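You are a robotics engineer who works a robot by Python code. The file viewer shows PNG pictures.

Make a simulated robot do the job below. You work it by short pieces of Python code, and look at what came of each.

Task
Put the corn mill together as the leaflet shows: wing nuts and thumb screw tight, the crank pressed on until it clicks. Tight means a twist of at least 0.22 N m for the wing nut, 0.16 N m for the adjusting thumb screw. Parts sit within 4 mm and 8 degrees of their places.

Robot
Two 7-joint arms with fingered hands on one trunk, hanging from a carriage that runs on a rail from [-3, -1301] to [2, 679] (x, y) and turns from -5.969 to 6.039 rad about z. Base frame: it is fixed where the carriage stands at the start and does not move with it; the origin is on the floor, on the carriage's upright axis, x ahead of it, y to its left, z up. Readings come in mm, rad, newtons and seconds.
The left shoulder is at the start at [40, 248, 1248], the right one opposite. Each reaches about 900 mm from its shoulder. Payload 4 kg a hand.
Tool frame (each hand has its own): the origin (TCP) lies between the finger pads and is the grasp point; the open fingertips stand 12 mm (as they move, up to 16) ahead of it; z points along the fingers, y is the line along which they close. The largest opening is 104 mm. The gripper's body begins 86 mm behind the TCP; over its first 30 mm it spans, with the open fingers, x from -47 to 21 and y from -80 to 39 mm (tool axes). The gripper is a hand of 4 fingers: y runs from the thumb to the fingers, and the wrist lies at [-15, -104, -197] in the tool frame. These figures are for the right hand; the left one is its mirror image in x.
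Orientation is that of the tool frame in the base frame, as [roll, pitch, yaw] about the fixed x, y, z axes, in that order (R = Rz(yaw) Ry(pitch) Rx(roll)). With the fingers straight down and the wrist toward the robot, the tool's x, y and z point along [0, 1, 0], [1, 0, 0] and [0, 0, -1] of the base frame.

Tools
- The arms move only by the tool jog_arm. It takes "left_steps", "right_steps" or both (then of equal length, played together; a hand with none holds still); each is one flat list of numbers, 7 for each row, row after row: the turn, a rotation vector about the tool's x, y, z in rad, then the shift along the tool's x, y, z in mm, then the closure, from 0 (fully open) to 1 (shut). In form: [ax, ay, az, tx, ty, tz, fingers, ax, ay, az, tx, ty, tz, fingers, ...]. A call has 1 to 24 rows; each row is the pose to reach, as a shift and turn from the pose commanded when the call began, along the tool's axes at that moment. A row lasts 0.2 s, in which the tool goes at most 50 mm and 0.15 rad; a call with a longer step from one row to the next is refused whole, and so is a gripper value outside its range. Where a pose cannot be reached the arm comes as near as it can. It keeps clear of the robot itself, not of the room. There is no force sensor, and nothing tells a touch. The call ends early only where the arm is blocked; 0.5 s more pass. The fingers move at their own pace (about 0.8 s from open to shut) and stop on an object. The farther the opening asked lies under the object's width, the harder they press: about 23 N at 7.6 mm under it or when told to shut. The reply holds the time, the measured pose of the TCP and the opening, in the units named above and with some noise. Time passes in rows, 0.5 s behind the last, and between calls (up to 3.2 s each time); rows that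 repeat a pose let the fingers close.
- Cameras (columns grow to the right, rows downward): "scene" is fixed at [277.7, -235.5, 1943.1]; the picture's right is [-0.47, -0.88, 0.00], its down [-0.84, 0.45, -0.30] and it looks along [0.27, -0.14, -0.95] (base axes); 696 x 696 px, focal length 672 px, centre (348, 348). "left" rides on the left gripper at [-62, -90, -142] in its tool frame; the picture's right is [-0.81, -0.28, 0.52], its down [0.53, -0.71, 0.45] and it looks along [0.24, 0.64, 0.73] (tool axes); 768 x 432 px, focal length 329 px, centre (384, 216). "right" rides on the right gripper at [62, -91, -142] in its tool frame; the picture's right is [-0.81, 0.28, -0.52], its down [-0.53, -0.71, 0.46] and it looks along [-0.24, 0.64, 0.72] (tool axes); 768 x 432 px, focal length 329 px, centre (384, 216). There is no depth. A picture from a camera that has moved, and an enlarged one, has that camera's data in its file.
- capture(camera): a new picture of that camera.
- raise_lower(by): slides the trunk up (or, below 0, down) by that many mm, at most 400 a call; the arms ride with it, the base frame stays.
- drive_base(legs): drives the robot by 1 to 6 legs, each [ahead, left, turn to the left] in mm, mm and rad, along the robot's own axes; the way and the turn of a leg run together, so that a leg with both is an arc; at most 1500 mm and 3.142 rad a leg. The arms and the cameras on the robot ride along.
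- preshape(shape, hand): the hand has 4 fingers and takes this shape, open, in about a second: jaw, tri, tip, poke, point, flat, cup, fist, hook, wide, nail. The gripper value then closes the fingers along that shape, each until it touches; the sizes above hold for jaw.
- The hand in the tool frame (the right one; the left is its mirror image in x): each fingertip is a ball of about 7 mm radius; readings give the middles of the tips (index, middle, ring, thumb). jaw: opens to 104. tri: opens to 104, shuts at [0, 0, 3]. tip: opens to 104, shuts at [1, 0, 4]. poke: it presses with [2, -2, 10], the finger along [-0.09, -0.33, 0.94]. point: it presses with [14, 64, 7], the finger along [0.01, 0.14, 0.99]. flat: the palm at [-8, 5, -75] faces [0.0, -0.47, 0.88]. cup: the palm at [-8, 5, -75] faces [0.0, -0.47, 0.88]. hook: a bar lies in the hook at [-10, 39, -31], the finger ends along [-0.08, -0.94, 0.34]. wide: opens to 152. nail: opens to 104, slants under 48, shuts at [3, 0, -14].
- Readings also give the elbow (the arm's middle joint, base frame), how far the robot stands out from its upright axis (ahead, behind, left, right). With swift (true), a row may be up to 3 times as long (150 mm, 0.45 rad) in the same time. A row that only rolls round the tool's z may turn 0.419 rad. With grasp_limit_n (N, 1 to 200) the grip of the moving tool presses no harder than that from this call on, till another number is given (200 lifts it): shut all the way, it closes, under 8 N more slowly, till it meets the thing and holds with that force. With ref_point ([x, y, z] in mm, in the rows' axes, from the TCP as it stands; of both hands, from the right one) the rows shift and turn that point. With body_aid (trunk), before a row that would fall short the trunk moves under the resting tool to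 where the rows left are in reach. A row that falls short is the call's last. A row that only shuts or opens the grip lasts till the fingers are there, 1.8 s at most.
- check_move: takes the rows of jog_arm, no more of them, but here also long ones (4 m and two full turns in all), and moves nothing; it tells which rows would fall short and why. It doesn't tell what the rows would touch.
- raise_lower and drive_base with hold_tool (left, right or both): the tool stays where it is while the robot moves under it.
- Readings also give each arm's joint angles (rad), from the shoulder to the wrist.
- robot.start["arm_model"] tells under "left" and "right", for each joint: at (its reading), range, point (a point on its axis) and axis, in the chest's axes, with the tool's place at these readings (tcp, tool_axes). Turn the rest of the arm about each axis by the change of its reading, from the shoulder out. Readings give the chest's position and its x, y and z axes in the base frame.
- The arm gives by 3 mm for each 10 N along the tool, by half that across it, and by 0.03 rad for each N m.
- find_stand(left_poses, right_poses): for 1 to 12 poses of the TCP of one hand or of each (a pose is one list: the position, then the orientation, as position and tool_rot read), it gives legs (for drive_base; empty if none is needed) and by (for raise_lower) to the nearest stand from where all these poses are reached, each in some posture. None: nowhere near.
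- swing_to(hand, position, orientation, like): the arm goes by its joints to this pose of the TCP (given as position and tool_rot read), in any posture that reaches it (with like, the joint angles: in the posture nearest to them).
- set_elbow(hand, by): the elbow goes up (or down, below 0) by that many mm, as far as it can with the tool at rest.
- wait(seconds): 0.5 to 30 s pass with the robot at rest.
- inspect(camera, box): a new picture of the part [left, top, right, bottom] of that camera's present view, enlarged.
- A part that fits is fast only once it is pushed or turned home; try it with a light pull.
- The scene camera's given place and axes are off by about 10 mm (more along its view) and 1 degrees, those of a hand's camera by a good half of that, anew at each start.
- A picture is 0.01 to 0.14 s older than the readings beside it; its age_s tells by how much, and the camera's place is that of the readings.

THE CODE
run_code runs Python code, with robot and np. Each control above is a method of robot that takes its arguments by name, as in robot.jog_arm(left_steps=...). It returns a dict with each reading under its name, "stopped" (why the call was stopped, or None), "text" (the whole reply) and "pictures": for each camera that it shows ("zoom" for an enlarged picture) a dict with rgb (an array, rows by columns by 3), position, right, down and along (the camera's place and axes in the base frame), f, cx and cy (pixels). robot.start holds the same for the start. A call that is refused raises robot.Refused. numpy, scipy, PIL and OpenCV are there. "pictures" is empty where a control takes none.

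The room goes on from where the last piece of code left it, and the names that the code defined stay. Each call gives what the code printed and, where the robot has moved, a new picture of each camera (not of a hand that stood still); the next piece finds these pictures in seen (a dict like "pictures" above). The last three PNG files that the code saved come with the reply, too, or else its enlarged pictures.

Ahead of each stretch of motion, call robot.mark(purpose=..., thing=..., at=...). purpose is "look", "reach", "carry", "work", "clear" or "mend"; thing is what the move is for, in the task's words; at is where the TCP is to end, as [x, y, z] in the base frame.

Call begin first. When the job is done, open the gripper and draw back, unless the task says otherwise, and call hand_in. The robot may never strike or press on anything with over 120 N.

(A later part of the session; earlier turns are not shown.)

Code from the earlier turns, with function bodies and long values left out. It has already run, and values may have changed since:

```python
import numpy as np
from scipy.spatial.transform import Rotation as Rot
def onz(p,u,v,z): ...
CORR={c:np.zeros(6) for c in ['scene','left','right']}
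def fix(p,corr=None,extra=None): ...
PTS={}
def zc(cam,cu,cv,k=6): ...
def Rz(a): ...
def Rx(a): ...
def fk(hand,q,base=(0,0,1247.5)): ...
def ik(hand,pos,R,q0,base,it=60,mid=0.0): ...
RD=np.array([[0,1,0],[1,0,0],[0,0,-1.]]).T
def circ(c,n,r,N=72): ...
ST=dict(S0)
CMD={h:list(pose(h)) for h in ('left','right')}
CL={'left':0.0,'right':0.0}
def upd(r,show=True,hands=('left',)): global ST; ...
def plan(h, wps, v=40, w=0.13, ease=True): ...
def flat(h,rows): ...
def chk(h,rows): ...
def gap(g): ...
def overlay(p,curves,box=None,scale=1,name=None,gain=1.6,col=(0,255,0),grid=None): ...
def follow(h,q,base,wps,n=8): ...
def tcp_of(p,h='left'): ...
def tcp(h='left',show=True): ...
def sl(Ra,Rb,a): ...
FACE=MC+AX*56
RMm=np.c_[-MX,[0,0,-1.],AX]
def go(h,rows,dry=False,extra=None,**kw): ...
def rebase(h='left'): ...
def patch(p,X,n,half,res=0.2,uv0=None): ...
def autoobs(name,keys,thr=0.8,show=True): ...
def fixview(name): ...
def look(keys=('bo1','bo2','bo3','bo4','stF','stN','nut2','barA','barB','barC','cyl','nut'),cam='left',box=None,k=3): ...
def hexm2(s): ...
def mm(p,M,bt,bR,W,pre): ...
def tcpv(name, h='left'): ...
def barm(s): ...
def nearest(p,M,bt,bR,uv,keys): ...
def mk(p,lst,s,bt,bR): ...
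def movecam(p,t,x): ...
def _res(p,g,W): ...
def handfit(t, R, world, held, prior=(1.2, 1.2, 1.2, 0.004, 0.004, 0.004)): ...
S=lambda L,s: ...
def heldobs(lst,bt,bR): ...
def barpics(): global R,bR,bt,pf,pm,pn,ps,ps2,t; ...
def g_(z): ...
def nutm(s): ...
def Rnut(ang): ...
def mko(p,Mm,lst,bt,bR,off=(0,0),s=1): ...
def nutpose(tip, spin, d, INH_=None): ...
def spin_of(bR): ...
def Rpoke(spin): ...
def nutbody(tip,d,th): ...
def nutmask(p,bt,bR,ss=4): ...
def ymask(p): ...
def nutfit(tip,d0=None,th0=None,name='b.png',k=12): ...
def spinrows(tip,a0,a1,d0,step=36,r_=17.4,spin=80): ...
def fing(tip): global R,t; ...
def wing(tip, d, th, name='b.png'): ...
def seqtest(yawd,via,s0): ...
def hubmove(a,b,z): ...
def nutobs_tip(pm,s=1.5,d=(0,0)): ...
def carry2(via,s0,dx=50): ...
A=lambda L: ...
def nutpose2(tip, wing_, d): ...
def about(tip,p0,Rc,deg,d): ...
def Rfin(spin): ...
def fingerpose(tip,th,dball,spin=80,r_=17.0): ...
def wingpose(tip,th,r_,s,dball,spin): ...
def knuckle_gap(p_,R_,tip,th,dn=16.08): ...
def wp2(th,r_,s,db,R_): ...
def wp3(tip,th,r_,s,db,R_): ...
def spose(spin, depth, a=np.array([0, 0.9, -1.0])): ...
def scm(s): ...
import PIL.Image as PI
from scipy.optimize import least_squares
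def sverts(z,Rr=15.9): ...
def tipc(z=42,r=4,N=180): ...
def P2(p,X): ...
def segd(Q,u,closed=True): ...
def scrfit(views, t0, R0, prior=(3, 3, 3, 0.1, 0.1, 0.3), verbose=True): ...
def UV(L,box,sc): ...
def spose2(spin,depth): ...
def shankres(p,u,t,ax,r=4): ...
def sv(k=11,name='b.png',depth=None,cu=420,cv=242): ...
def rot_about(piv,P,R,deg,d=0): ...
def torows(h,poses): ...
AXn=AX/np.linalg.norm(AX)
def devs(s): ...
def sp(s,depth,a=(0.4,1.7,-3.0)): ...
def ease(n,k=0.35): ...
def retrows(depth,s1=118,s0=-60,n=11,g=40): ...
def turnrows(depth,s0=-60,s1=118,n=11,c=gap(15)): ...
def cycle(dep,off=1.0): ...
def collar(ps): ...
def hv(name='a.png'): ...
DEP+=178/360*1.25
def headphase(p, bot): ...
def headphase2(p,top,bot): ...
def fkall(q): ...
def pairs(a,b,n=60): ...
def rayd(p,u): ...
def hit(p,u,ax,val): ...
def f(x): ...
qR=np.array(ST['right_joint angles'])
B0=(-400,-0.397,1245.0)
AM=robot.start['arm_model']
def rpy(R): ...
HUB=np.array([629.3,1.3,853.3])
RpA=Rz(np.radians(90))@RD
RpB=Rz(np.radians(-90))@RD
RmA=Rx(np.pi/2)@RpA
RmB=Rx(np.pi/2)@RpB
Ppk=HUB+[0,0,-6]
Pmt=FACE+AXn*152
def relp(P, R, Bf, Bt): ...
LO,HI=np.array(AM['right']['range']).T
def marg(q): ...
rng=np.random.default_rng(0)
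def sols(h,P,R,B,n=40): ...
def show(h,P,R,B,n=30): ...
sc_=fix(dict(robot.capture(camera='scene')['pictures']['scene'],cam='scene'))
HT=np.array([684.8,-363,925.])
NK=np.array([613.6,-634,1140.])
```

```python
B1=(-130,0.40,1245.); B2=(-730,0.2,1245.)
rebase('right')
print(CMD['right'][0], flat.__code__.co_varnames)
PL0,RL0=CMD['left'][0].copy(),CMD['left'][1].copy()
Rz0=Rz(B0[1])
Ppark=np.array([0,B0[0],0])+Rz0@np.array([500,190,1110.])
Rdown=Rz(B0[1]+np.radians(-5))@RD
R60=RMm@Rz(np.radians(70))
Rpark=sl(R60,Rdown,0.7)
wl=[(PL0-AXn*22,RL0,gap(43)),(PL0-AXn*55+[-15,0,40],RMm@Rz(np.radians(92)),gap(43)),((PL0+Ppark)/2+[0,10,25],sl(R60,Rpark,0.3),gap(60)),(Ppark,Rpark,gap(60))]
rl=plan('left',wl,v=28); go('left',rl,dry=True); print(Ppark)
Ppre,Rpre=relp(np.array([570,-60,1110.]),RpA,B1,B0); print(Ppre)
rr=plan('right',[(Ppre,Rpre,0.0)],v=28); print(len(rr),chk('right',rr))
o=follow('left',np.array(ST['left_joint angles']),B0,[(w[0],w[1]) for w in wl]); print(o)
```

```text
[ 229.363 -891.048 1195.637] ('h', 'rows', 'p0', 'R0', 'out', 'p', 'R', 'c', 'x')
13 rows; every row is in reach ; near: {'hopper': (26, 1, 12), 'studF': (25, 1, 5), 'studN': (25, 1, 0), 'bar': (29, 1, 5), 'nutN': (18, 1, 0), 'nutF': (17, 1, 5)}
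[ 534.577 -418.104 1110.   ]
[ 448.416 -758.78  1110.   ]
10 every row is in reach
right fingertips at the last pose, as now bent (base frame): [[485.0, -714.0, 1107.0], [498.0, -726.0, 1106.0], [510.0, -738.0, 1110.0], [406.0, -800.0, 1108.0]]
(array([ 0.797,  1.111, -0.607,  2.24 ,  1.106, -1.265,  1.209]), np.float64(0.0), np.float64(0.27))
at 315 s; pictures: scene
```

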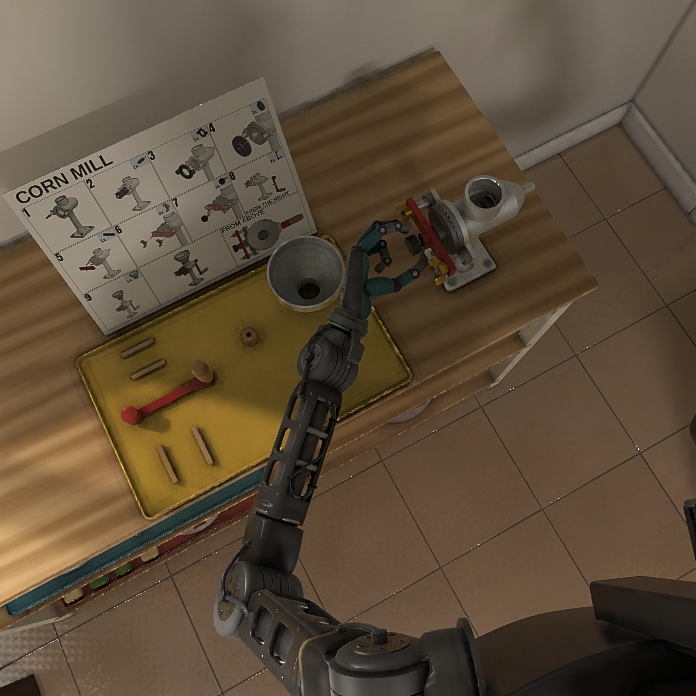

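```python
robot.mark(purpose='clear',thing='thumb screw',at=[float(x) for x in Ppark])
r=go('left',rl)
ps=sv(depth=DEP,k=6,cu=430,cv=238)
ps=fix(zc('scene',420,242,13)); print(collar(ps))
```

```text
13 rows; every row is in reach ; near: {'hopper': (26, 1, 12), 'studF': (25, 1, 5), 'studN': (25, 1, 0), 'bar': (29, 1, 5), 'nutN': (18, 1, 0), 'nutF': (17, 1, 5)}
t 318.2 stopped None
left [ 533.8 -419.7 1108.7] dev [-0.777 -1.596 -1.3  ] rotdev [0.001 0.002 0.002] gap 60.1 
 q [1.276, 1.248, -1.143, 2.231, 1.192, -1.075, 1.304] elbow [363.4, 40.7, 1219.2] 
 tips [[-8.9, 37.1, 3.8], [8.5, 36.9, 3.4], [24.6, -6.8, -56.4], [0.5, -38.3, 2.6]]
base [1.5, -399.9, -0.397] [-1.2, -400.1, 1245.0]
b.png box [0, 0, 696, 696] scale 1.4
[20.46 20.28 20.24 20.16 20.14 20.46]
at 318 s; pictures: scene, left, b.png
```

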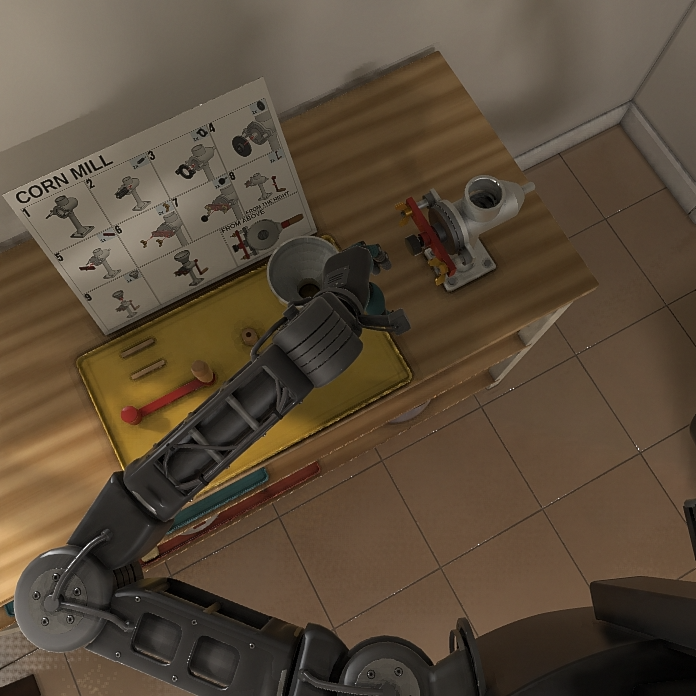

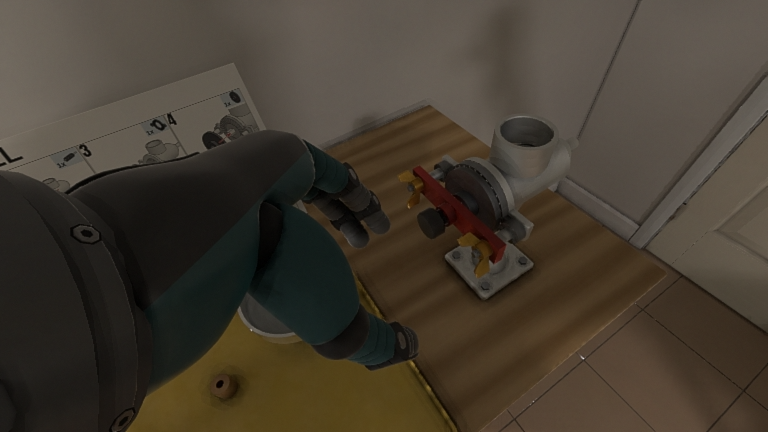

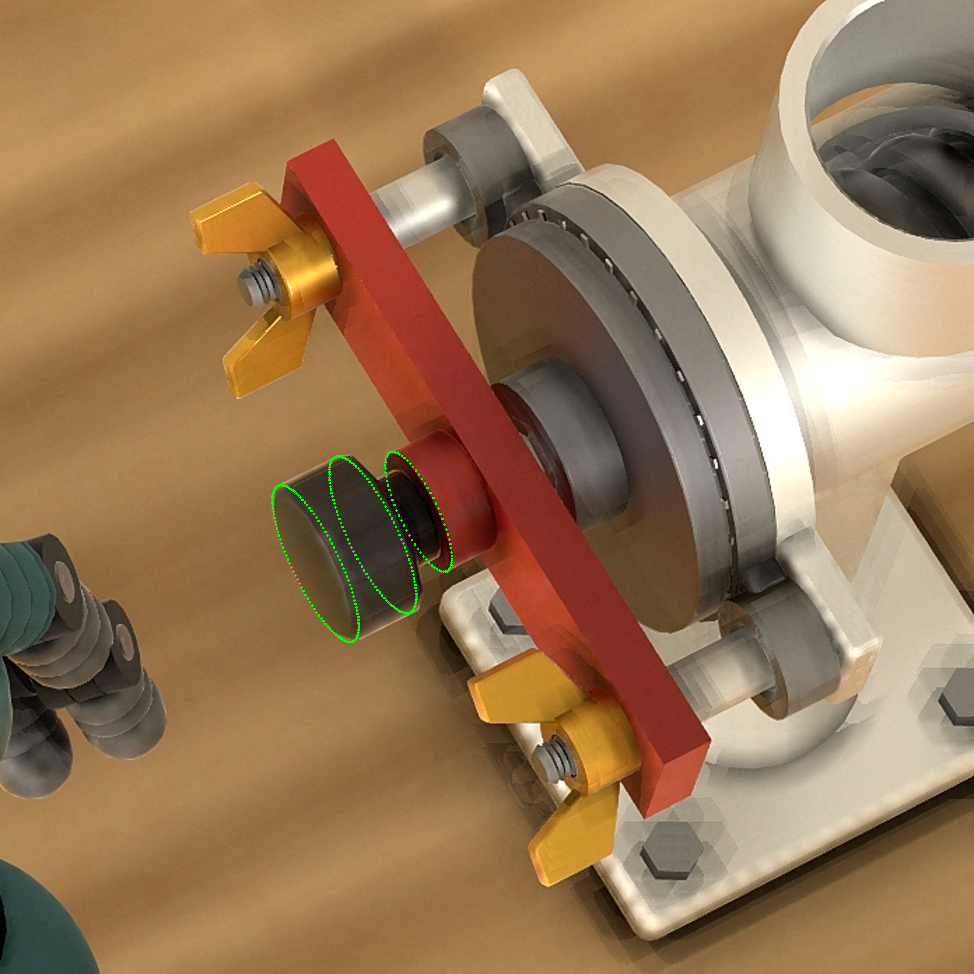

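```python
VN=fix(zc('left',525,140,5)); 
def leg(dy):
    hd=ST['robot x, y, heading'][2]; w=np.array([dy*5/1980,dy]); return [float(w[0]*np.cos(hd)+w[1]*np.sin(hd)),float(-w[0]*np.sin(hd)+w[1]*np.cos(hd)),0.0]
Ppk=HUB+[0,0,-6.5]
robot.mark(purpose='reach',thing='crank',at=[float(x) for x in Ppk])
r=robot.drive_base(legs=[leg(270),[0,0,0.797]]); upd(r,hands=('left','right'))
r=robot.preshape(shape='tri',hand='right'); upd(r,hands=('right',)); CL['right']=0
rebase('left'); rebase('right'); print(CMD)
```

```text
t 322.3 stopped None
left [ 395.2  230.1 1110.8] dev [-139.377  648.204    0.8  ] rotdev [-0.001  0.002  0.78 ] gap 60.1 
 q [1.274, 1.248, -1.143, 2.231, 1.192, -1.073, 1.304] elbow [-50.4, 436.6, 1219.0] 
 tips [[-8.9, 37.1, 3.8], [8.5, 36.9, 3.4], [24.6, -6.8, -56.4], [0.5, -38.3, 2.6]]
right [ 507.9 -321.3 1194.8] dev [278.537 569.748  -0.837] rotdev [ 0.002 -0.     0.776] gap 103.4 
 q [0.387, 1.147, 0.304, 2.332, 1.279, -1.862, 0.599] elbow [313.6, -597.4, 1141.3] 
 tips [[5.8, 57.6, 3.7], [-11.2, 59.0, 3.8], [-26.9, 59.8, 0.2], [0.4, -59.7, 2.4]]
base [2.7, -129.9, 0.384] [-0.4, -132.5, 1244.9]
t 323.2 stopped None
right [ 508.  -321.  1194.7] dev [278.637 570.048  -0.937] rotdev [-0.    -0.001  0.778] gap 102.0 
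 q [0.386, 1.147, 0.304, 2.332, 1.279, -1.862, 0.599] elbow [313.6, -597.4, 1141.3] 
 tips [[9.5, 57.3, 3.1], [-8.6, 58.9, 3.8], [-25.3, -6.7, -49.8], [0.4, -59.7, 2.4]]
base [2.7, -129.9, 0.385] [-0.4, -132.4, 1244.9]
{'left': [array([ 395.675,  229.756, 1110.881]), array([[-0.424,  0.882,  0.205],
       [ 0.778,  0.47 , -0.416],
       [-0.464, -0.016, -0.886]])], 'right': [array([ 507.476, -321.689, 1197.323]), array([[-0.374,  0.927, -0.   ],
       [ 0.927,  0.374, -0.001],
       [-0.001, -0.001, -1.   ]])]}
at 323 s; pictures: scene, right, left, 982_zoom.png
```

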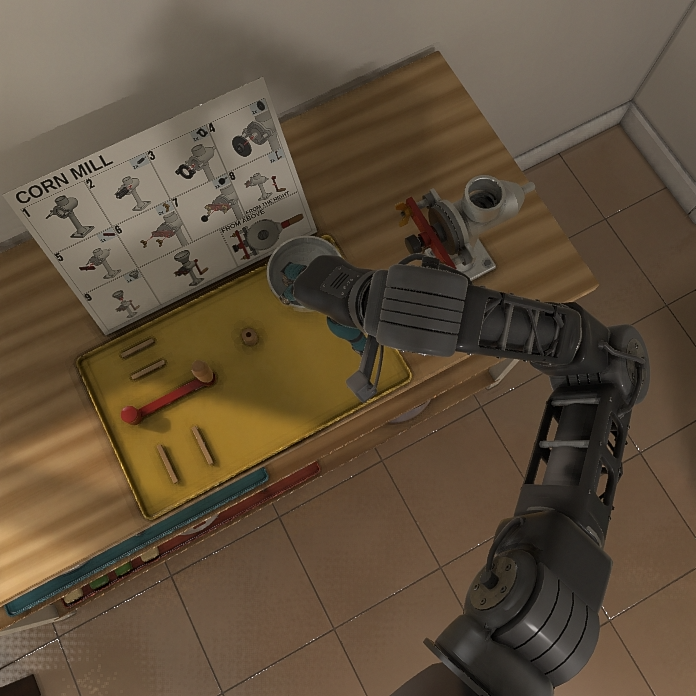

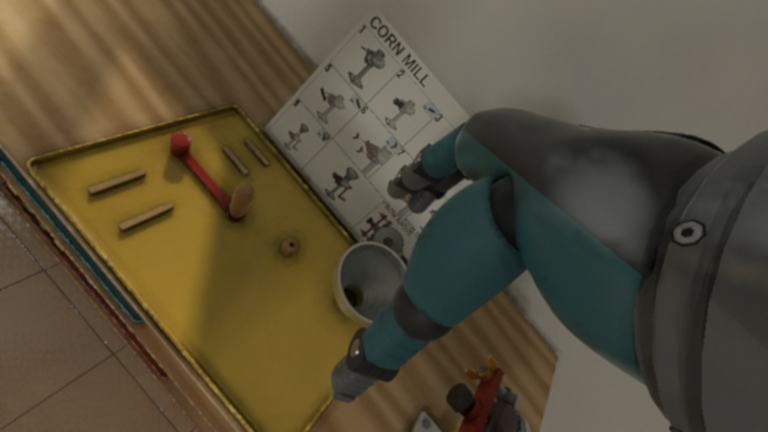

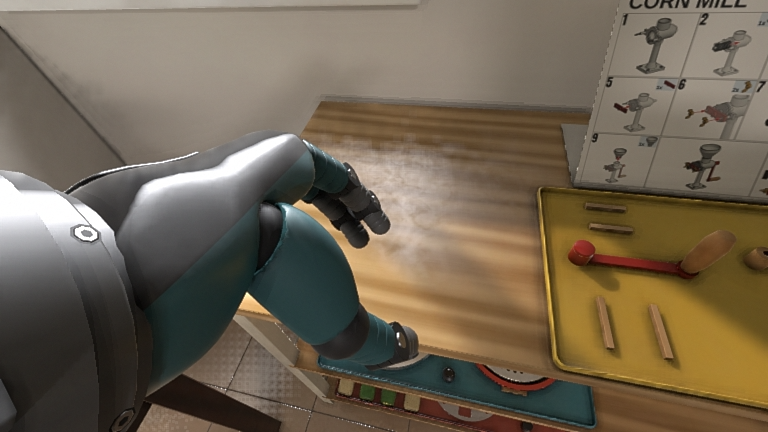

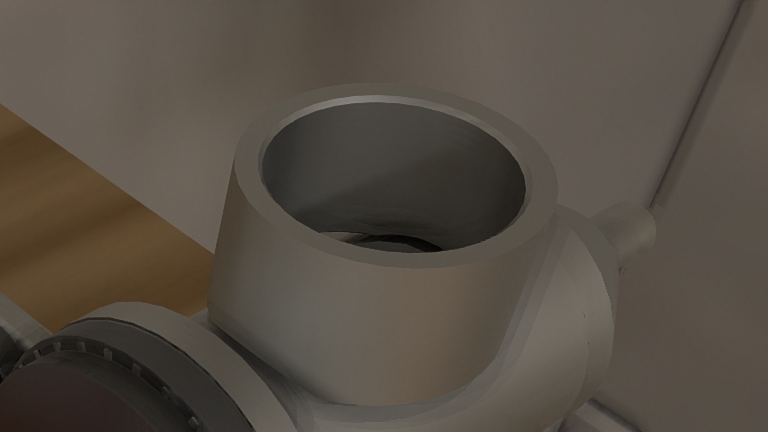

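```python
print(CORR)
pl1=fix(zc('left',655,255,4)); overlay(pl1,[circ(HUB,[0,0,1],14),circ(HUB-[0,0,29.7],[0,0,1],14)],box=[0,0,768,432],scale=1.8,name='a.png',gain=1.6,grid=50)
pr1=fix(zc('right',215,180,3.5)); overlay(pr1,[circ(HUB,[0,0,1],14),circ(HUB-[0,0,29.7],[0,0,1],14),circ(PTS['cyl'],[0,0,1],12)],box=[0,0,768,432],scale=1.8,name='b.png',gain=1.6,grid=50)
pk1=fix(zc('scene',168,392,5.5)); overlay(pk1,[circ(HUB,[0,0,1],14),circ(HUB-[0,0,29.7],[0,0,1],14)],box=[0,0,696,696],scale=1.5,name='c.png',gain=1.5,grid=50)
```

```text
{'scene': array([ -0.026,  -0.004,   0.007,  -5.024,   2.803, -11.372]), 'left': array([-0.003, -0.013, -0.002,  2.568, -1.429, -8.807]), 'right': array([-0.007,  0.002,  0.001,  1.166,  4.963, -3.031])}
a.png box [0, 0, 768, 432] scale 1.8
b.png box [0, 0, 768, 432] scale 1.8
c.png box [0, 0, 696, 696] scale 1.5
at 323 s; pictures: a.png, b.png, c.png
```

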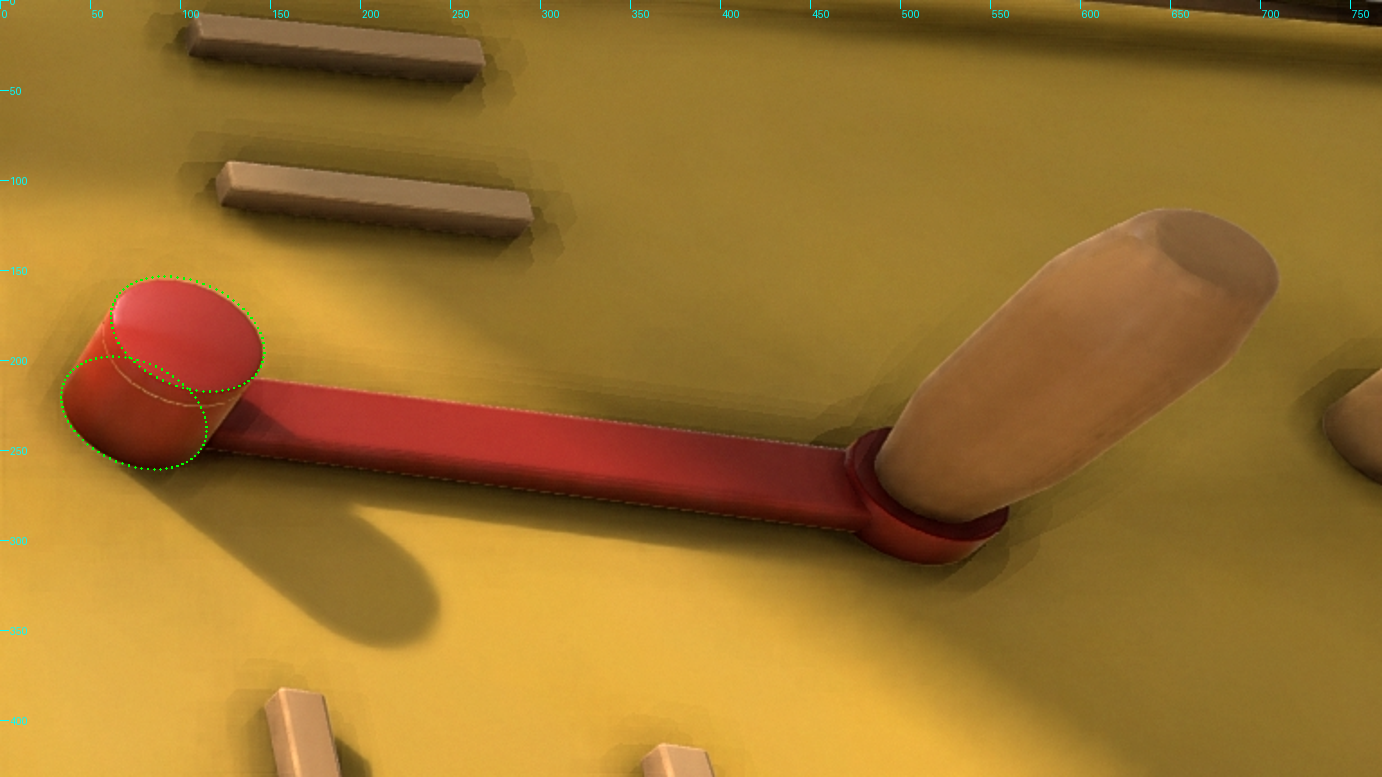

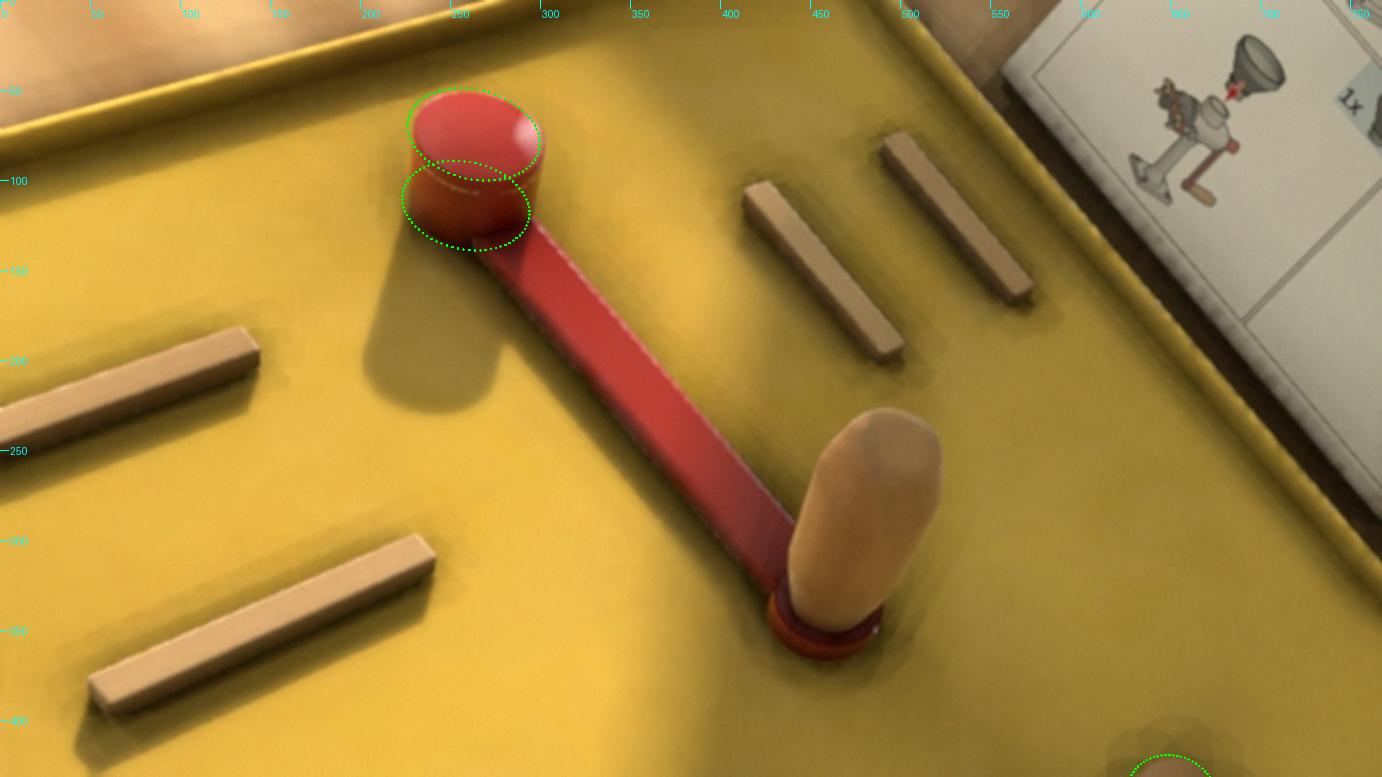

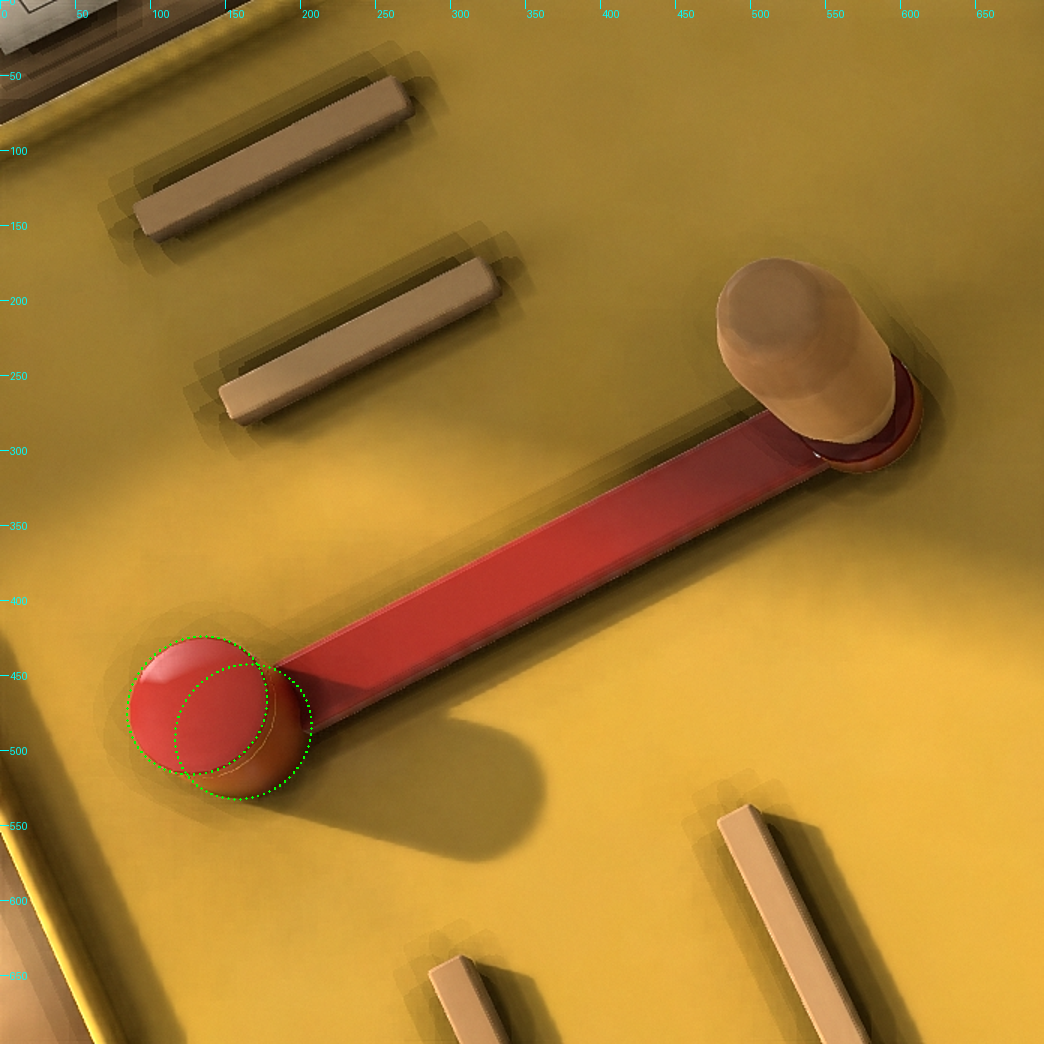

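```python
def crk(sh):
    L,hb,Rb,Hh,Rh,w,th=sh; H=29.5
    ln=lambda x,z: np.c_[np.full(40,x),np.linspace(-12,-L+10,40),np.full(40,z)]
    return dict(top=circ([0,0,0.3],[0,0,1],13.9,120),seam=circ([0,0,5.0],[0,0,1],13.9,120),bot=circ([0,0,H-0.3],[0,0,1],13.9,120),
        bt=circ([0,-L,H-hb],[0,0,1],Rb,120),bb=circ([0,-L,H-0.3],[0,0,1],Rb,120),ht=circ([0,-L,H-Hh],[0,0,1],Rh,120),
        a1=ln(-w,H-th+0.5),a2=ln(w,H-th+0.5),a3=ln(-w,H-0.5),a4=ln(w,H-0.5))
def fitm(model,obs,t0,R0,sh0,shs,prior,off=None):
    # obs: (p,key,[uv],sig)
    n=len(sh0)
    def f(x):
        t=t0+x[:3]; R=R0@Rot.from_rotvec(x[3:6]).as_matrix(); M=model(np.array(sh0)+x[6:]*(np.array(shs)>0))
        res=list(x[:6]/np.array(prior))+list(x[6:]/np.maximum(np.array(shs),1e-3))
        for p,k,L,sg in obs:
            if k.startswith('cyl'):
                rng_=np.linalg.norm(t-p['position'])
                res+=[shankres(p,u,t,R[:,2],float(k[3:]))*p['f']/rng_/sg for u in L]; continue
            Q=P2(p,t+M[k]@R.T); res+=[segd(Q,np.array(u),closed=len(Q)>60)/sg for u in L]
        return np.array(res)
    s=least_squares(f,np.zeros(6+n),loss='soft_l1',f_scale=1.5)
    print('d',s.x[:3].round(2),'rot',np.degrees(s.x[3:6]).round(2),'sd',np.sqrt(np.diag(np.linalg.inv(s.jac.T@s.jac)))[:6].round(3),'rms',np.sqrt((s.fun[6+n:]**2).mean()).round(2))
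    return t0+s.x[:3],R0@Rot.from_rotvec(s.x[3:6]).as_matrix(),np.array(sh0)+s.x[6:]
U=lambda L,sc: UV(L,[0,0],sc)
obs=[(pl1,'bt',U([(846,470),(858,440),(885,429),(1008,515),(990,533),(950,540),(900,528),(865,503)],1.8),2),
(pl1,'bb',U([(1003,528),(975,553),(930,565),(890,555),(860,535)],1.8),2),
(pl1,'ht',U([(1157,228),(1180,210),(1230,220),(1268,250),(1277,282),(1250,297),(1200,282),(1168,255)],1.8),2),
(pl1,'a1',U([(262,380),(550,415),(845,448)],1.8),2),(pl1,'a4',U([(215,450),(550,492),(855,531)],1.8),2),
(pl1,'top',U([(165,279),(225,295),(262,345),(210,391),(140,367),(112,320)],1.8),2),(pl1,'bot',U([(62,395),(90,445),(155,469)],1.8),2),
(pk1,'bt',U([(905,370),(913,400),(905,430),(880,453),(850,461),(825,457)],1.5),1),(pk1,'bb',U([(922,400),(915,435),(890,463),(855,472)],1.5),1),
(pk1,'a1',U([(280,665),(520,540),(765,411)],1.5),1),(pk1,'a4',U([(312,733),(560,603),(822,470)],1.5),1),
(pk1,'top',U([(130,712),(205,637),(267,700),(195,774),(152,660)],1.5),1),(pk1,'bot',U([(240,797),(290,777),(307,745)],1.5),1),
(pk1,'ht',U([(775,259),(735,278),(815,278)],1.5),2)]
CT,CR,csh=fitm(crk,obs,HUB,RpA,[141,10,13,85,10,8,7],[10,4,2,15,3,2,3],(2,2,1,0.01,0.01,0.1)); print(CT,CR,csh)
def cc(t,R,keys=None): 
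    M=crk(csh); return [t+M[k][::2]@R.T for k in (keys or M)]
overlay(pl1,cc(CT,CR),box=[0,0,768,432],scale=1.5,name='a.png'); overlay(pr1,cc(CT,CR),box=[0,0,768,432],scale=1.5,name='b.png')
```

```text
d [-0.17 -0.19  0.19] rot [-0.32 -0.16 -0.34] sd [0.205 0.18  0.415 0.004 0.005 0.002] rms 1.17
[629.126   1.111 853.493] [[-1.    -0.006  0.003]
 [-0.006  1.     0.006]
 [-0.003  0.006 -1.   ]] [140.367   8.892  12.764  87.613   8.954   7.232   7.403]
a.png box [0, 0, 768, 432] scale 1.5
b.png box [0, 0, 768, 432] scale 1.5
at 323 s; pictures: a.png, b.png
```

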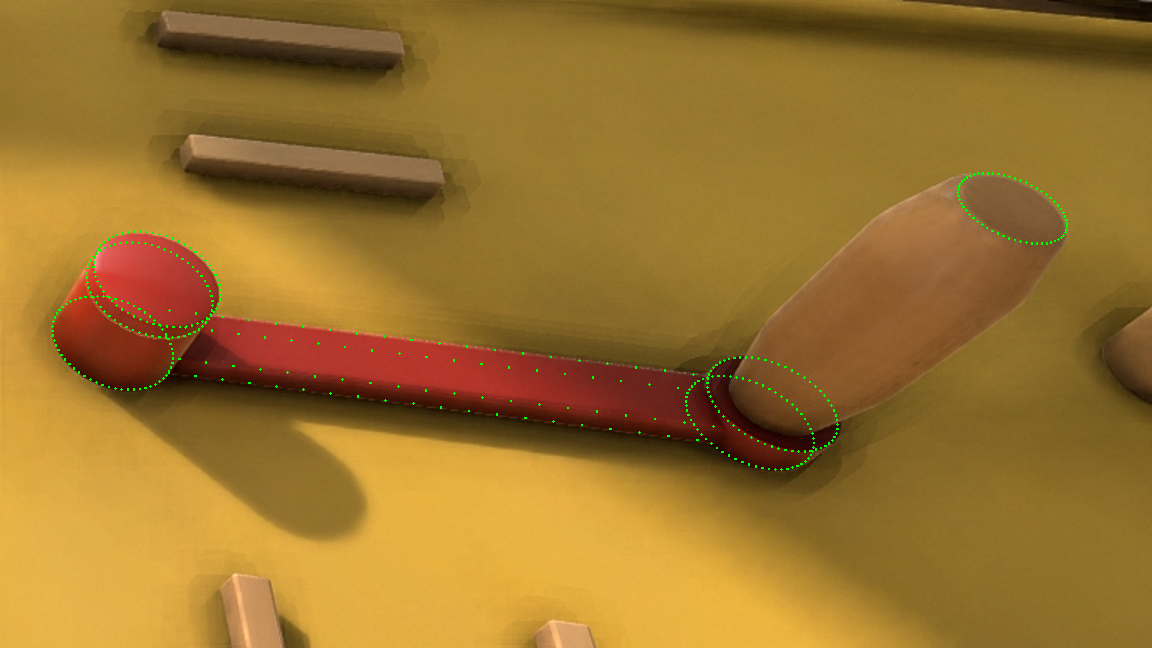

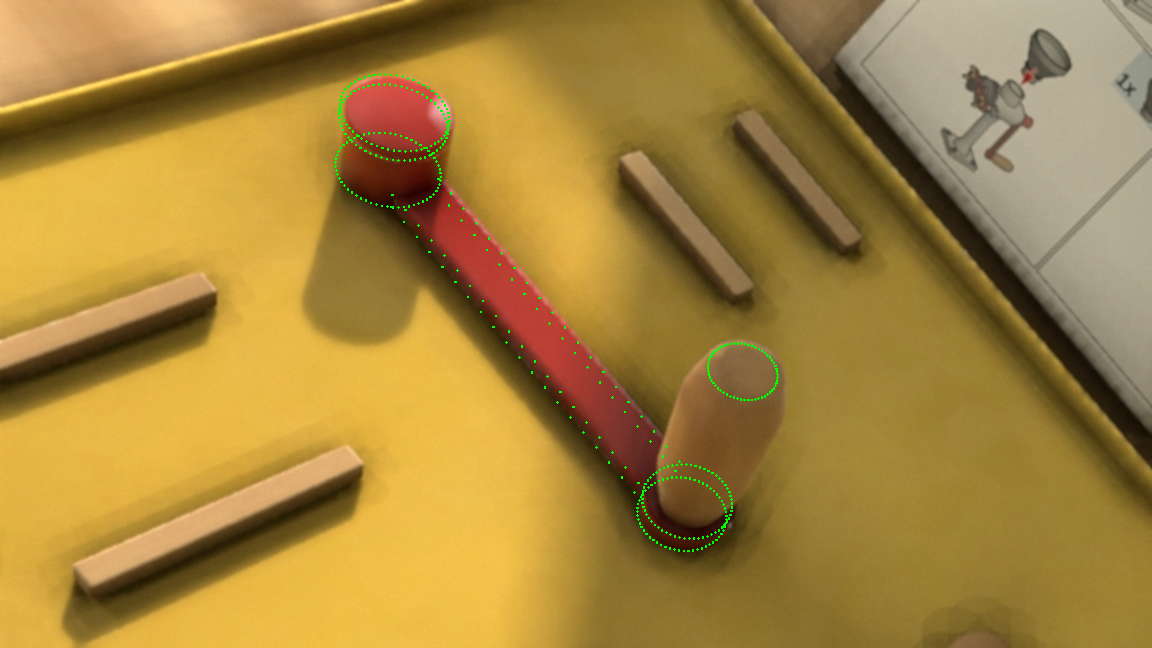

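```python
CT=np.array([629.15,1.15,853.3]); RpA=Rz(np.radians(90.3))@RD; CR=RpA.copy()
Gk=CT-RpA@np.array([0.4,1.5,-7.5])
P0,R0=CMD['right'][0].copy(),CMD['right'][1].copy()
wps=[(np.array([590,-110,1080.]),sl(R0,RpA,0.65),gap(70)),(Gk+[-4,-8,90],RpA,gap(52)),(Gk+[0,0,26],RpA,gap(48))]
rows=plan('right',wps,v=38)
r=go('right',rows)
t,R=tcp('right')
pr1=fix(zc('right',372,290,3.5)); overlay(pr1,cc(CT,CR),box=[0,0,768,432],scale=1.5,name='b.png')
```

```text
14 rows; every row is in reach ; near: {}
t 326.5 stopped None
right [628.1   0.1 870.4] dev [-1.458  0.448 -1.4  ] rotdev [ 0.001 -0.001  0.001] gap 47.4 
 q [0.834, 0.387, -0.75, 1.18, 1.215, -1.201, -0.796] elbow [395.6, -353.3, 1049.9] 
 tips [[9.3, 31.2, 4.1], [-8.9, 30.0, 3.7], [-24.8, -7.0, -55.2], [-0.5, -31.7, 3.2]]
base [2.7, -129.9, 0.385] [0.2, -131.6, 1243.1]
tcp [628.841   0.693 870.658] dev [-0.717  1.041 -1.142] rotdev [ 0.001 -0.001  0.   ]
b.png box [0, 0, 768, 432] scale 1.5
at 326 s; pictures: scene, right, b.png
```

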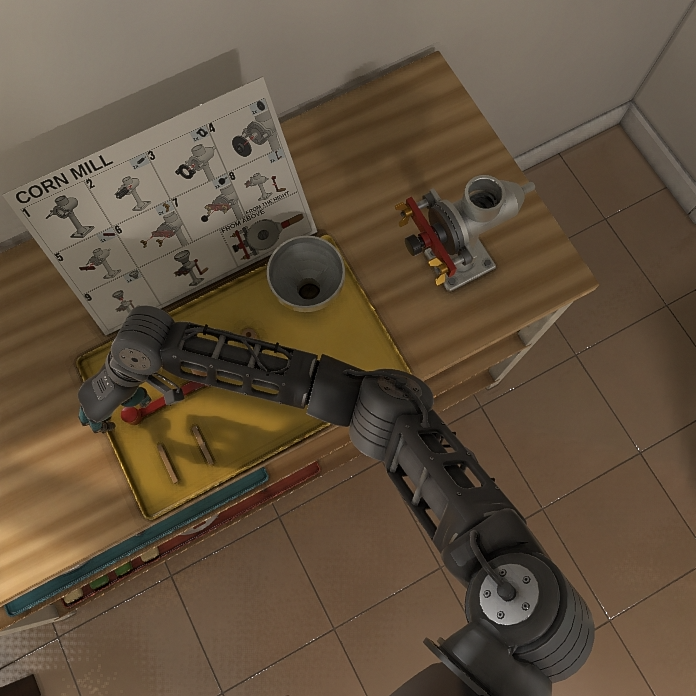

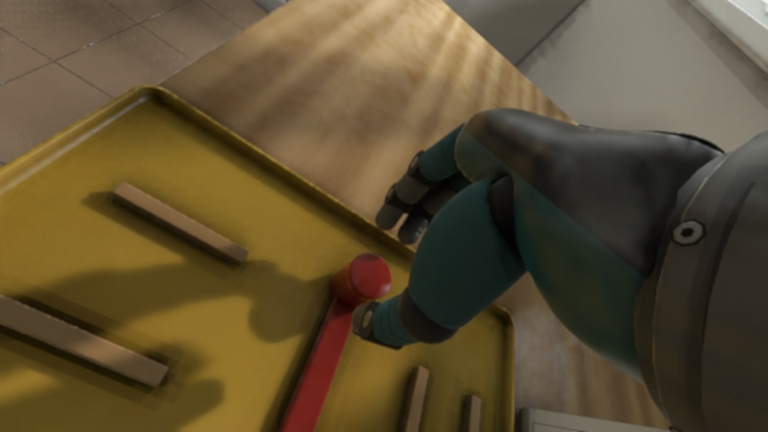

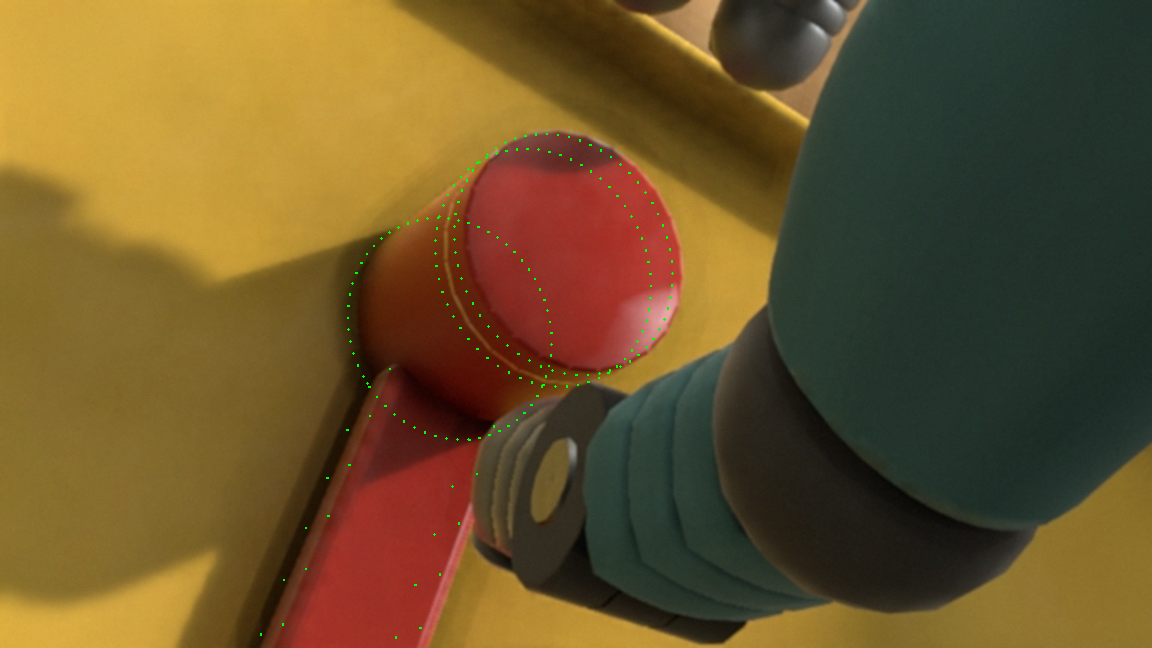

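```python
P0,R0=CMD['right'][0].copy(),CMD['right'][1].copy()
Gc=P0+R0@np.array([-1.0,0,24.6])
rows=plan('right',[(Gc,R0,gap(42))],v=9)+[(Gc,R0,gap(32)),(Gc,R0,gap(24)),(Gc,R0,1.0),(Gc,R0,1.0),(Gc,R0,1.0)]
r=go('right',rows)
t,R=tcp('right')
pr1=fix(zc('right',385,275,4)); overlay(pr1,cc(CT,CR),box=[0,0,768,432],scale=1.5,name='b.png')
pk1=fix(zc('scene',140,410,9)); overlay(pk1,cc(CT,CR),box=[0,0,696,696],scale=1.3,name='c.png')
```

```text
9 rows; every row is in reach ; near: {'table': (12, 4, 0)}
t 329.8 stopped None
right [629.6  -0.  845.6] dev [-0.958  0.343 -1.6  ] rotdev [ 0.    -0.002  0.   ] gap 22.0 
 q [0.815, 0.37, -0.754, 1.127, 1.213, -1.162, -0.845] elbow [391.6, -347.5, 1046.2] 
 tips [[7.9, 17.8, 4.2], [-9.3, 16.8, 3.4], [-25.4, -5.6, -63.9], [0.3, -16.9, 1.8]]
base [2.7, -129.9, 0.385] [0.2, -131.6, 1243.1]
tcp [631.263   0.39  845.946] dev [ 0.705  0.733 -1.254] rotdev [ 0.    -0.002  0.001]
b.png box [0, 0, 768, 432] scale 1.5
c.png box [0, 0, 696, 696] scale 1.3
at 330 s; pictures: scene, right, b.png, c.png
```

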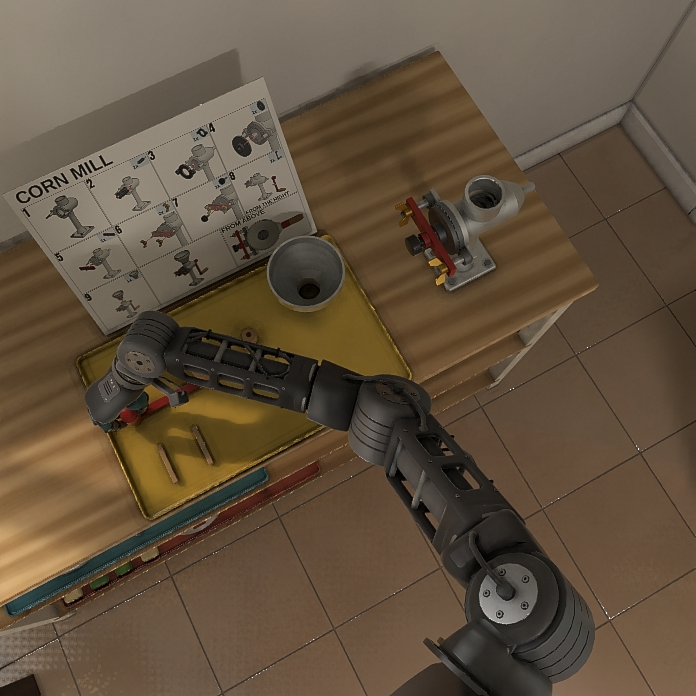

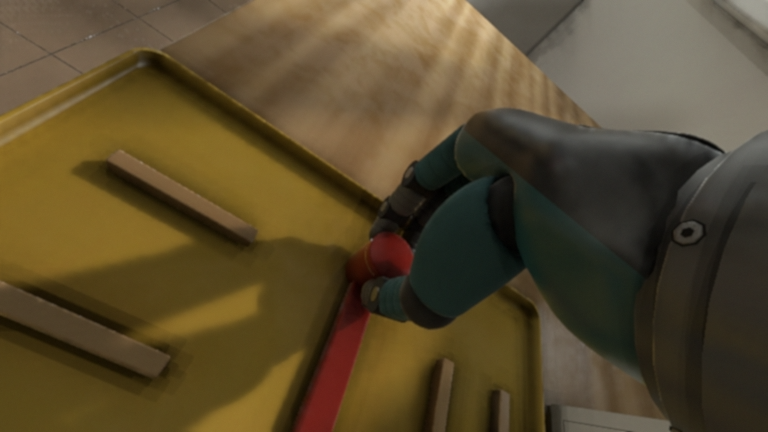

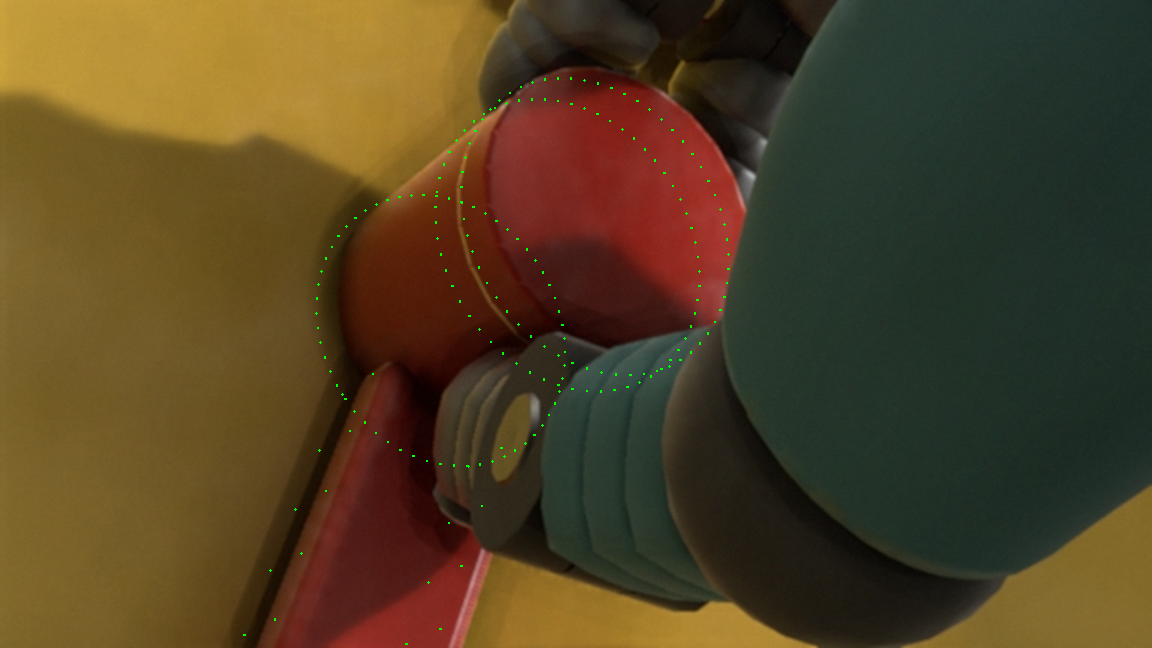

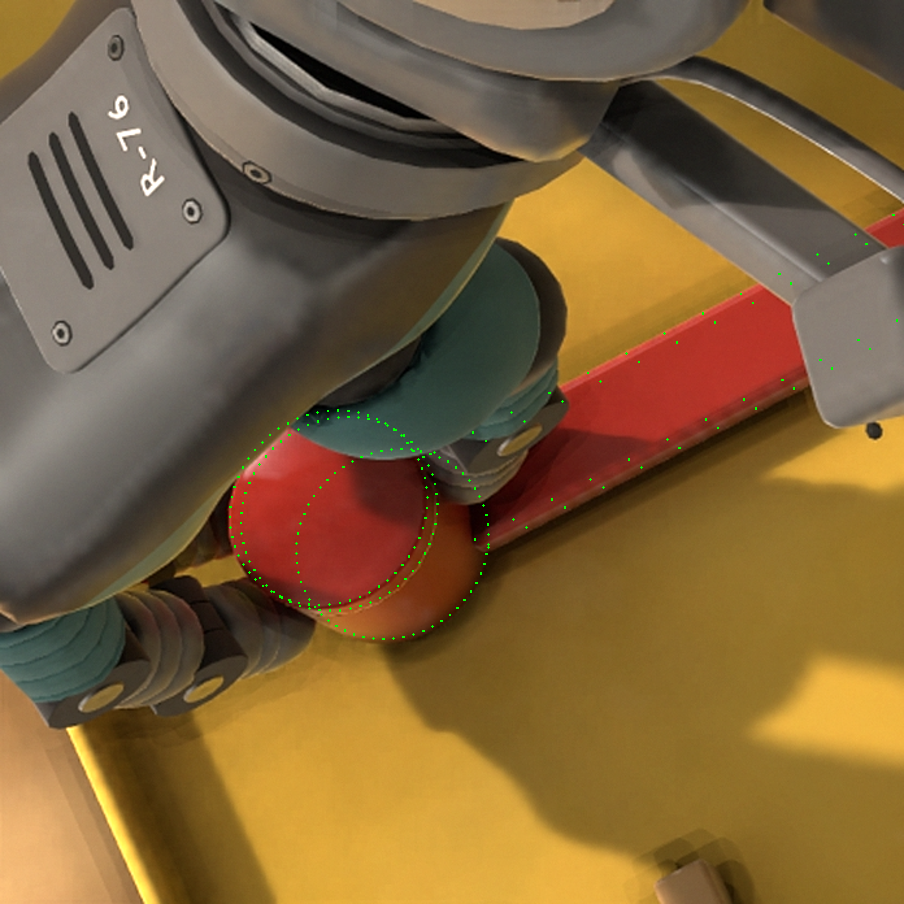

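```python
KIN=[np.array([0.5,1.2,-7.6]),np.eye(3)]
P0,R0=CMD['right'][0].copy(),CMD['right'][1].copy(); PK0=P0.copy(); RK0=R0.copy()
prA=fix(zc('right',350,330,2)); tA,RA=tcp_of(robot.capture(camera='right')['pictures']['right'] | {'cam':'right'})
robot.mark(purpose='carry',thing='crank',at=[float(x) for x in FACE+AXn*150.5])
rows=plan('right',[(P0+[0,0,8],Rx(np.radians(1))@R0,1.0),(P0+[0,0,36],Rx(np.radians(6))@R0,1.0)],v=10)
r=go('right',rows)
prB=fix(zc('right',350,330,2))
PI.fromarray(np.clip((np.vstack([prA['rgb'],prB['rgb']])/255.)**0.7*300,0,255).astype(np.uint8)).save('a.png')
```

```text
4 rows; every row is in reach ; near: {'table': (19, 1, 0)}
t 331.1 stopped None
right [629.2   1.5 880.4] dev [-1.358  1.843 -2.8  ] rotdev [0.001 0.003 0.001] gap 19.5 
 q [0.789, 0.412, -0.686, 1.216, 1.285, -1.164, -0.852] elbow [388.0, -366.1, 1044.4] 
 tips [[9.0, 17.1, 3.8], [-9.3, 15.3, 2.6], [-25.3, -4.6, -65.4], [1.1, -18.5, 2.9]]
base [2.7, -129.9, 0.385] [0.1, -131.6, 1243.1]
at 331 s; pictures: scene, right, a.png
```

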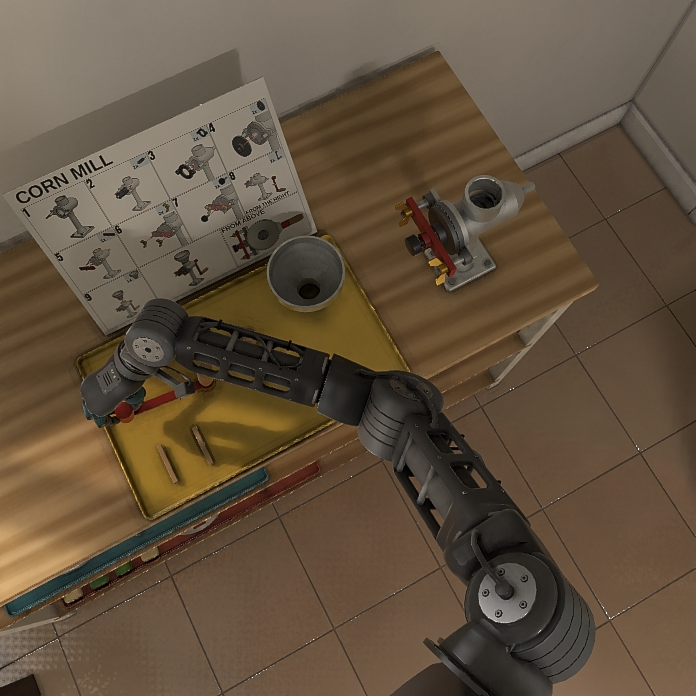

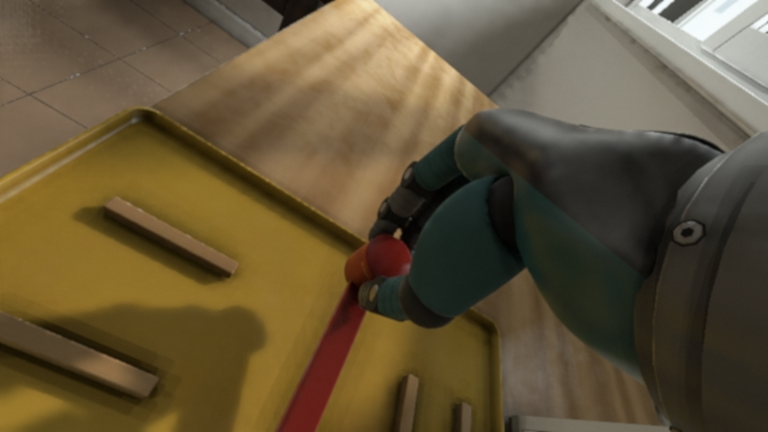

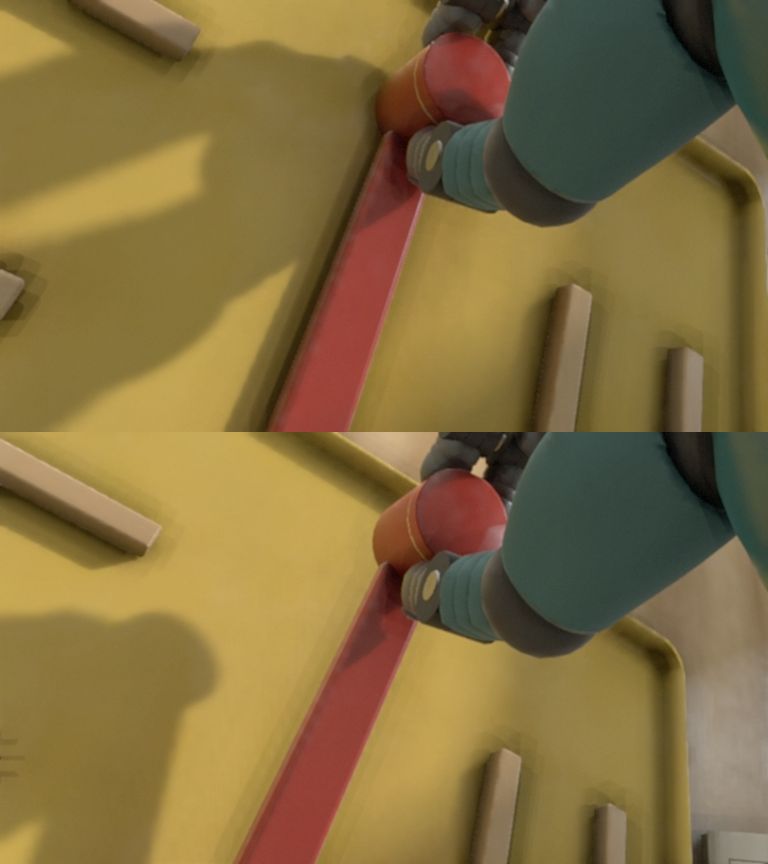

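```python
raw=zc('right',365,300,3); prB=fix(raw); tB,RB=tcp_of(raw)
t0,R0_=tB+RB@KIN[0],RB@Rx(np.radians(5))
overlay(prB,cc(t0,R0_),box=[0,0,768,432],scale=1.6,name='a.png',grid=50)
pk1=fix(zc('scene',165,395,5.5)); overlay(pk1,cc(t0,R0_),box=[0,0,696,696],scale=1.5,name='c.png',grid=50)
pl1=fix(zc('left',655,245,3.5)); overlay(pl1,cc(t0,R0_),box=[0,0,768,432],scale=1.6,name='b.png',grid=50)
```

```text
a.png box [0, 0, 768, 432] scale 1.6
c.png box [0, 0, 696, 696] scale 1.5
b.png box [0, 0, 768, 432] scale 1.6
at 331 s; pictures: a.png, c.png, b.png
```

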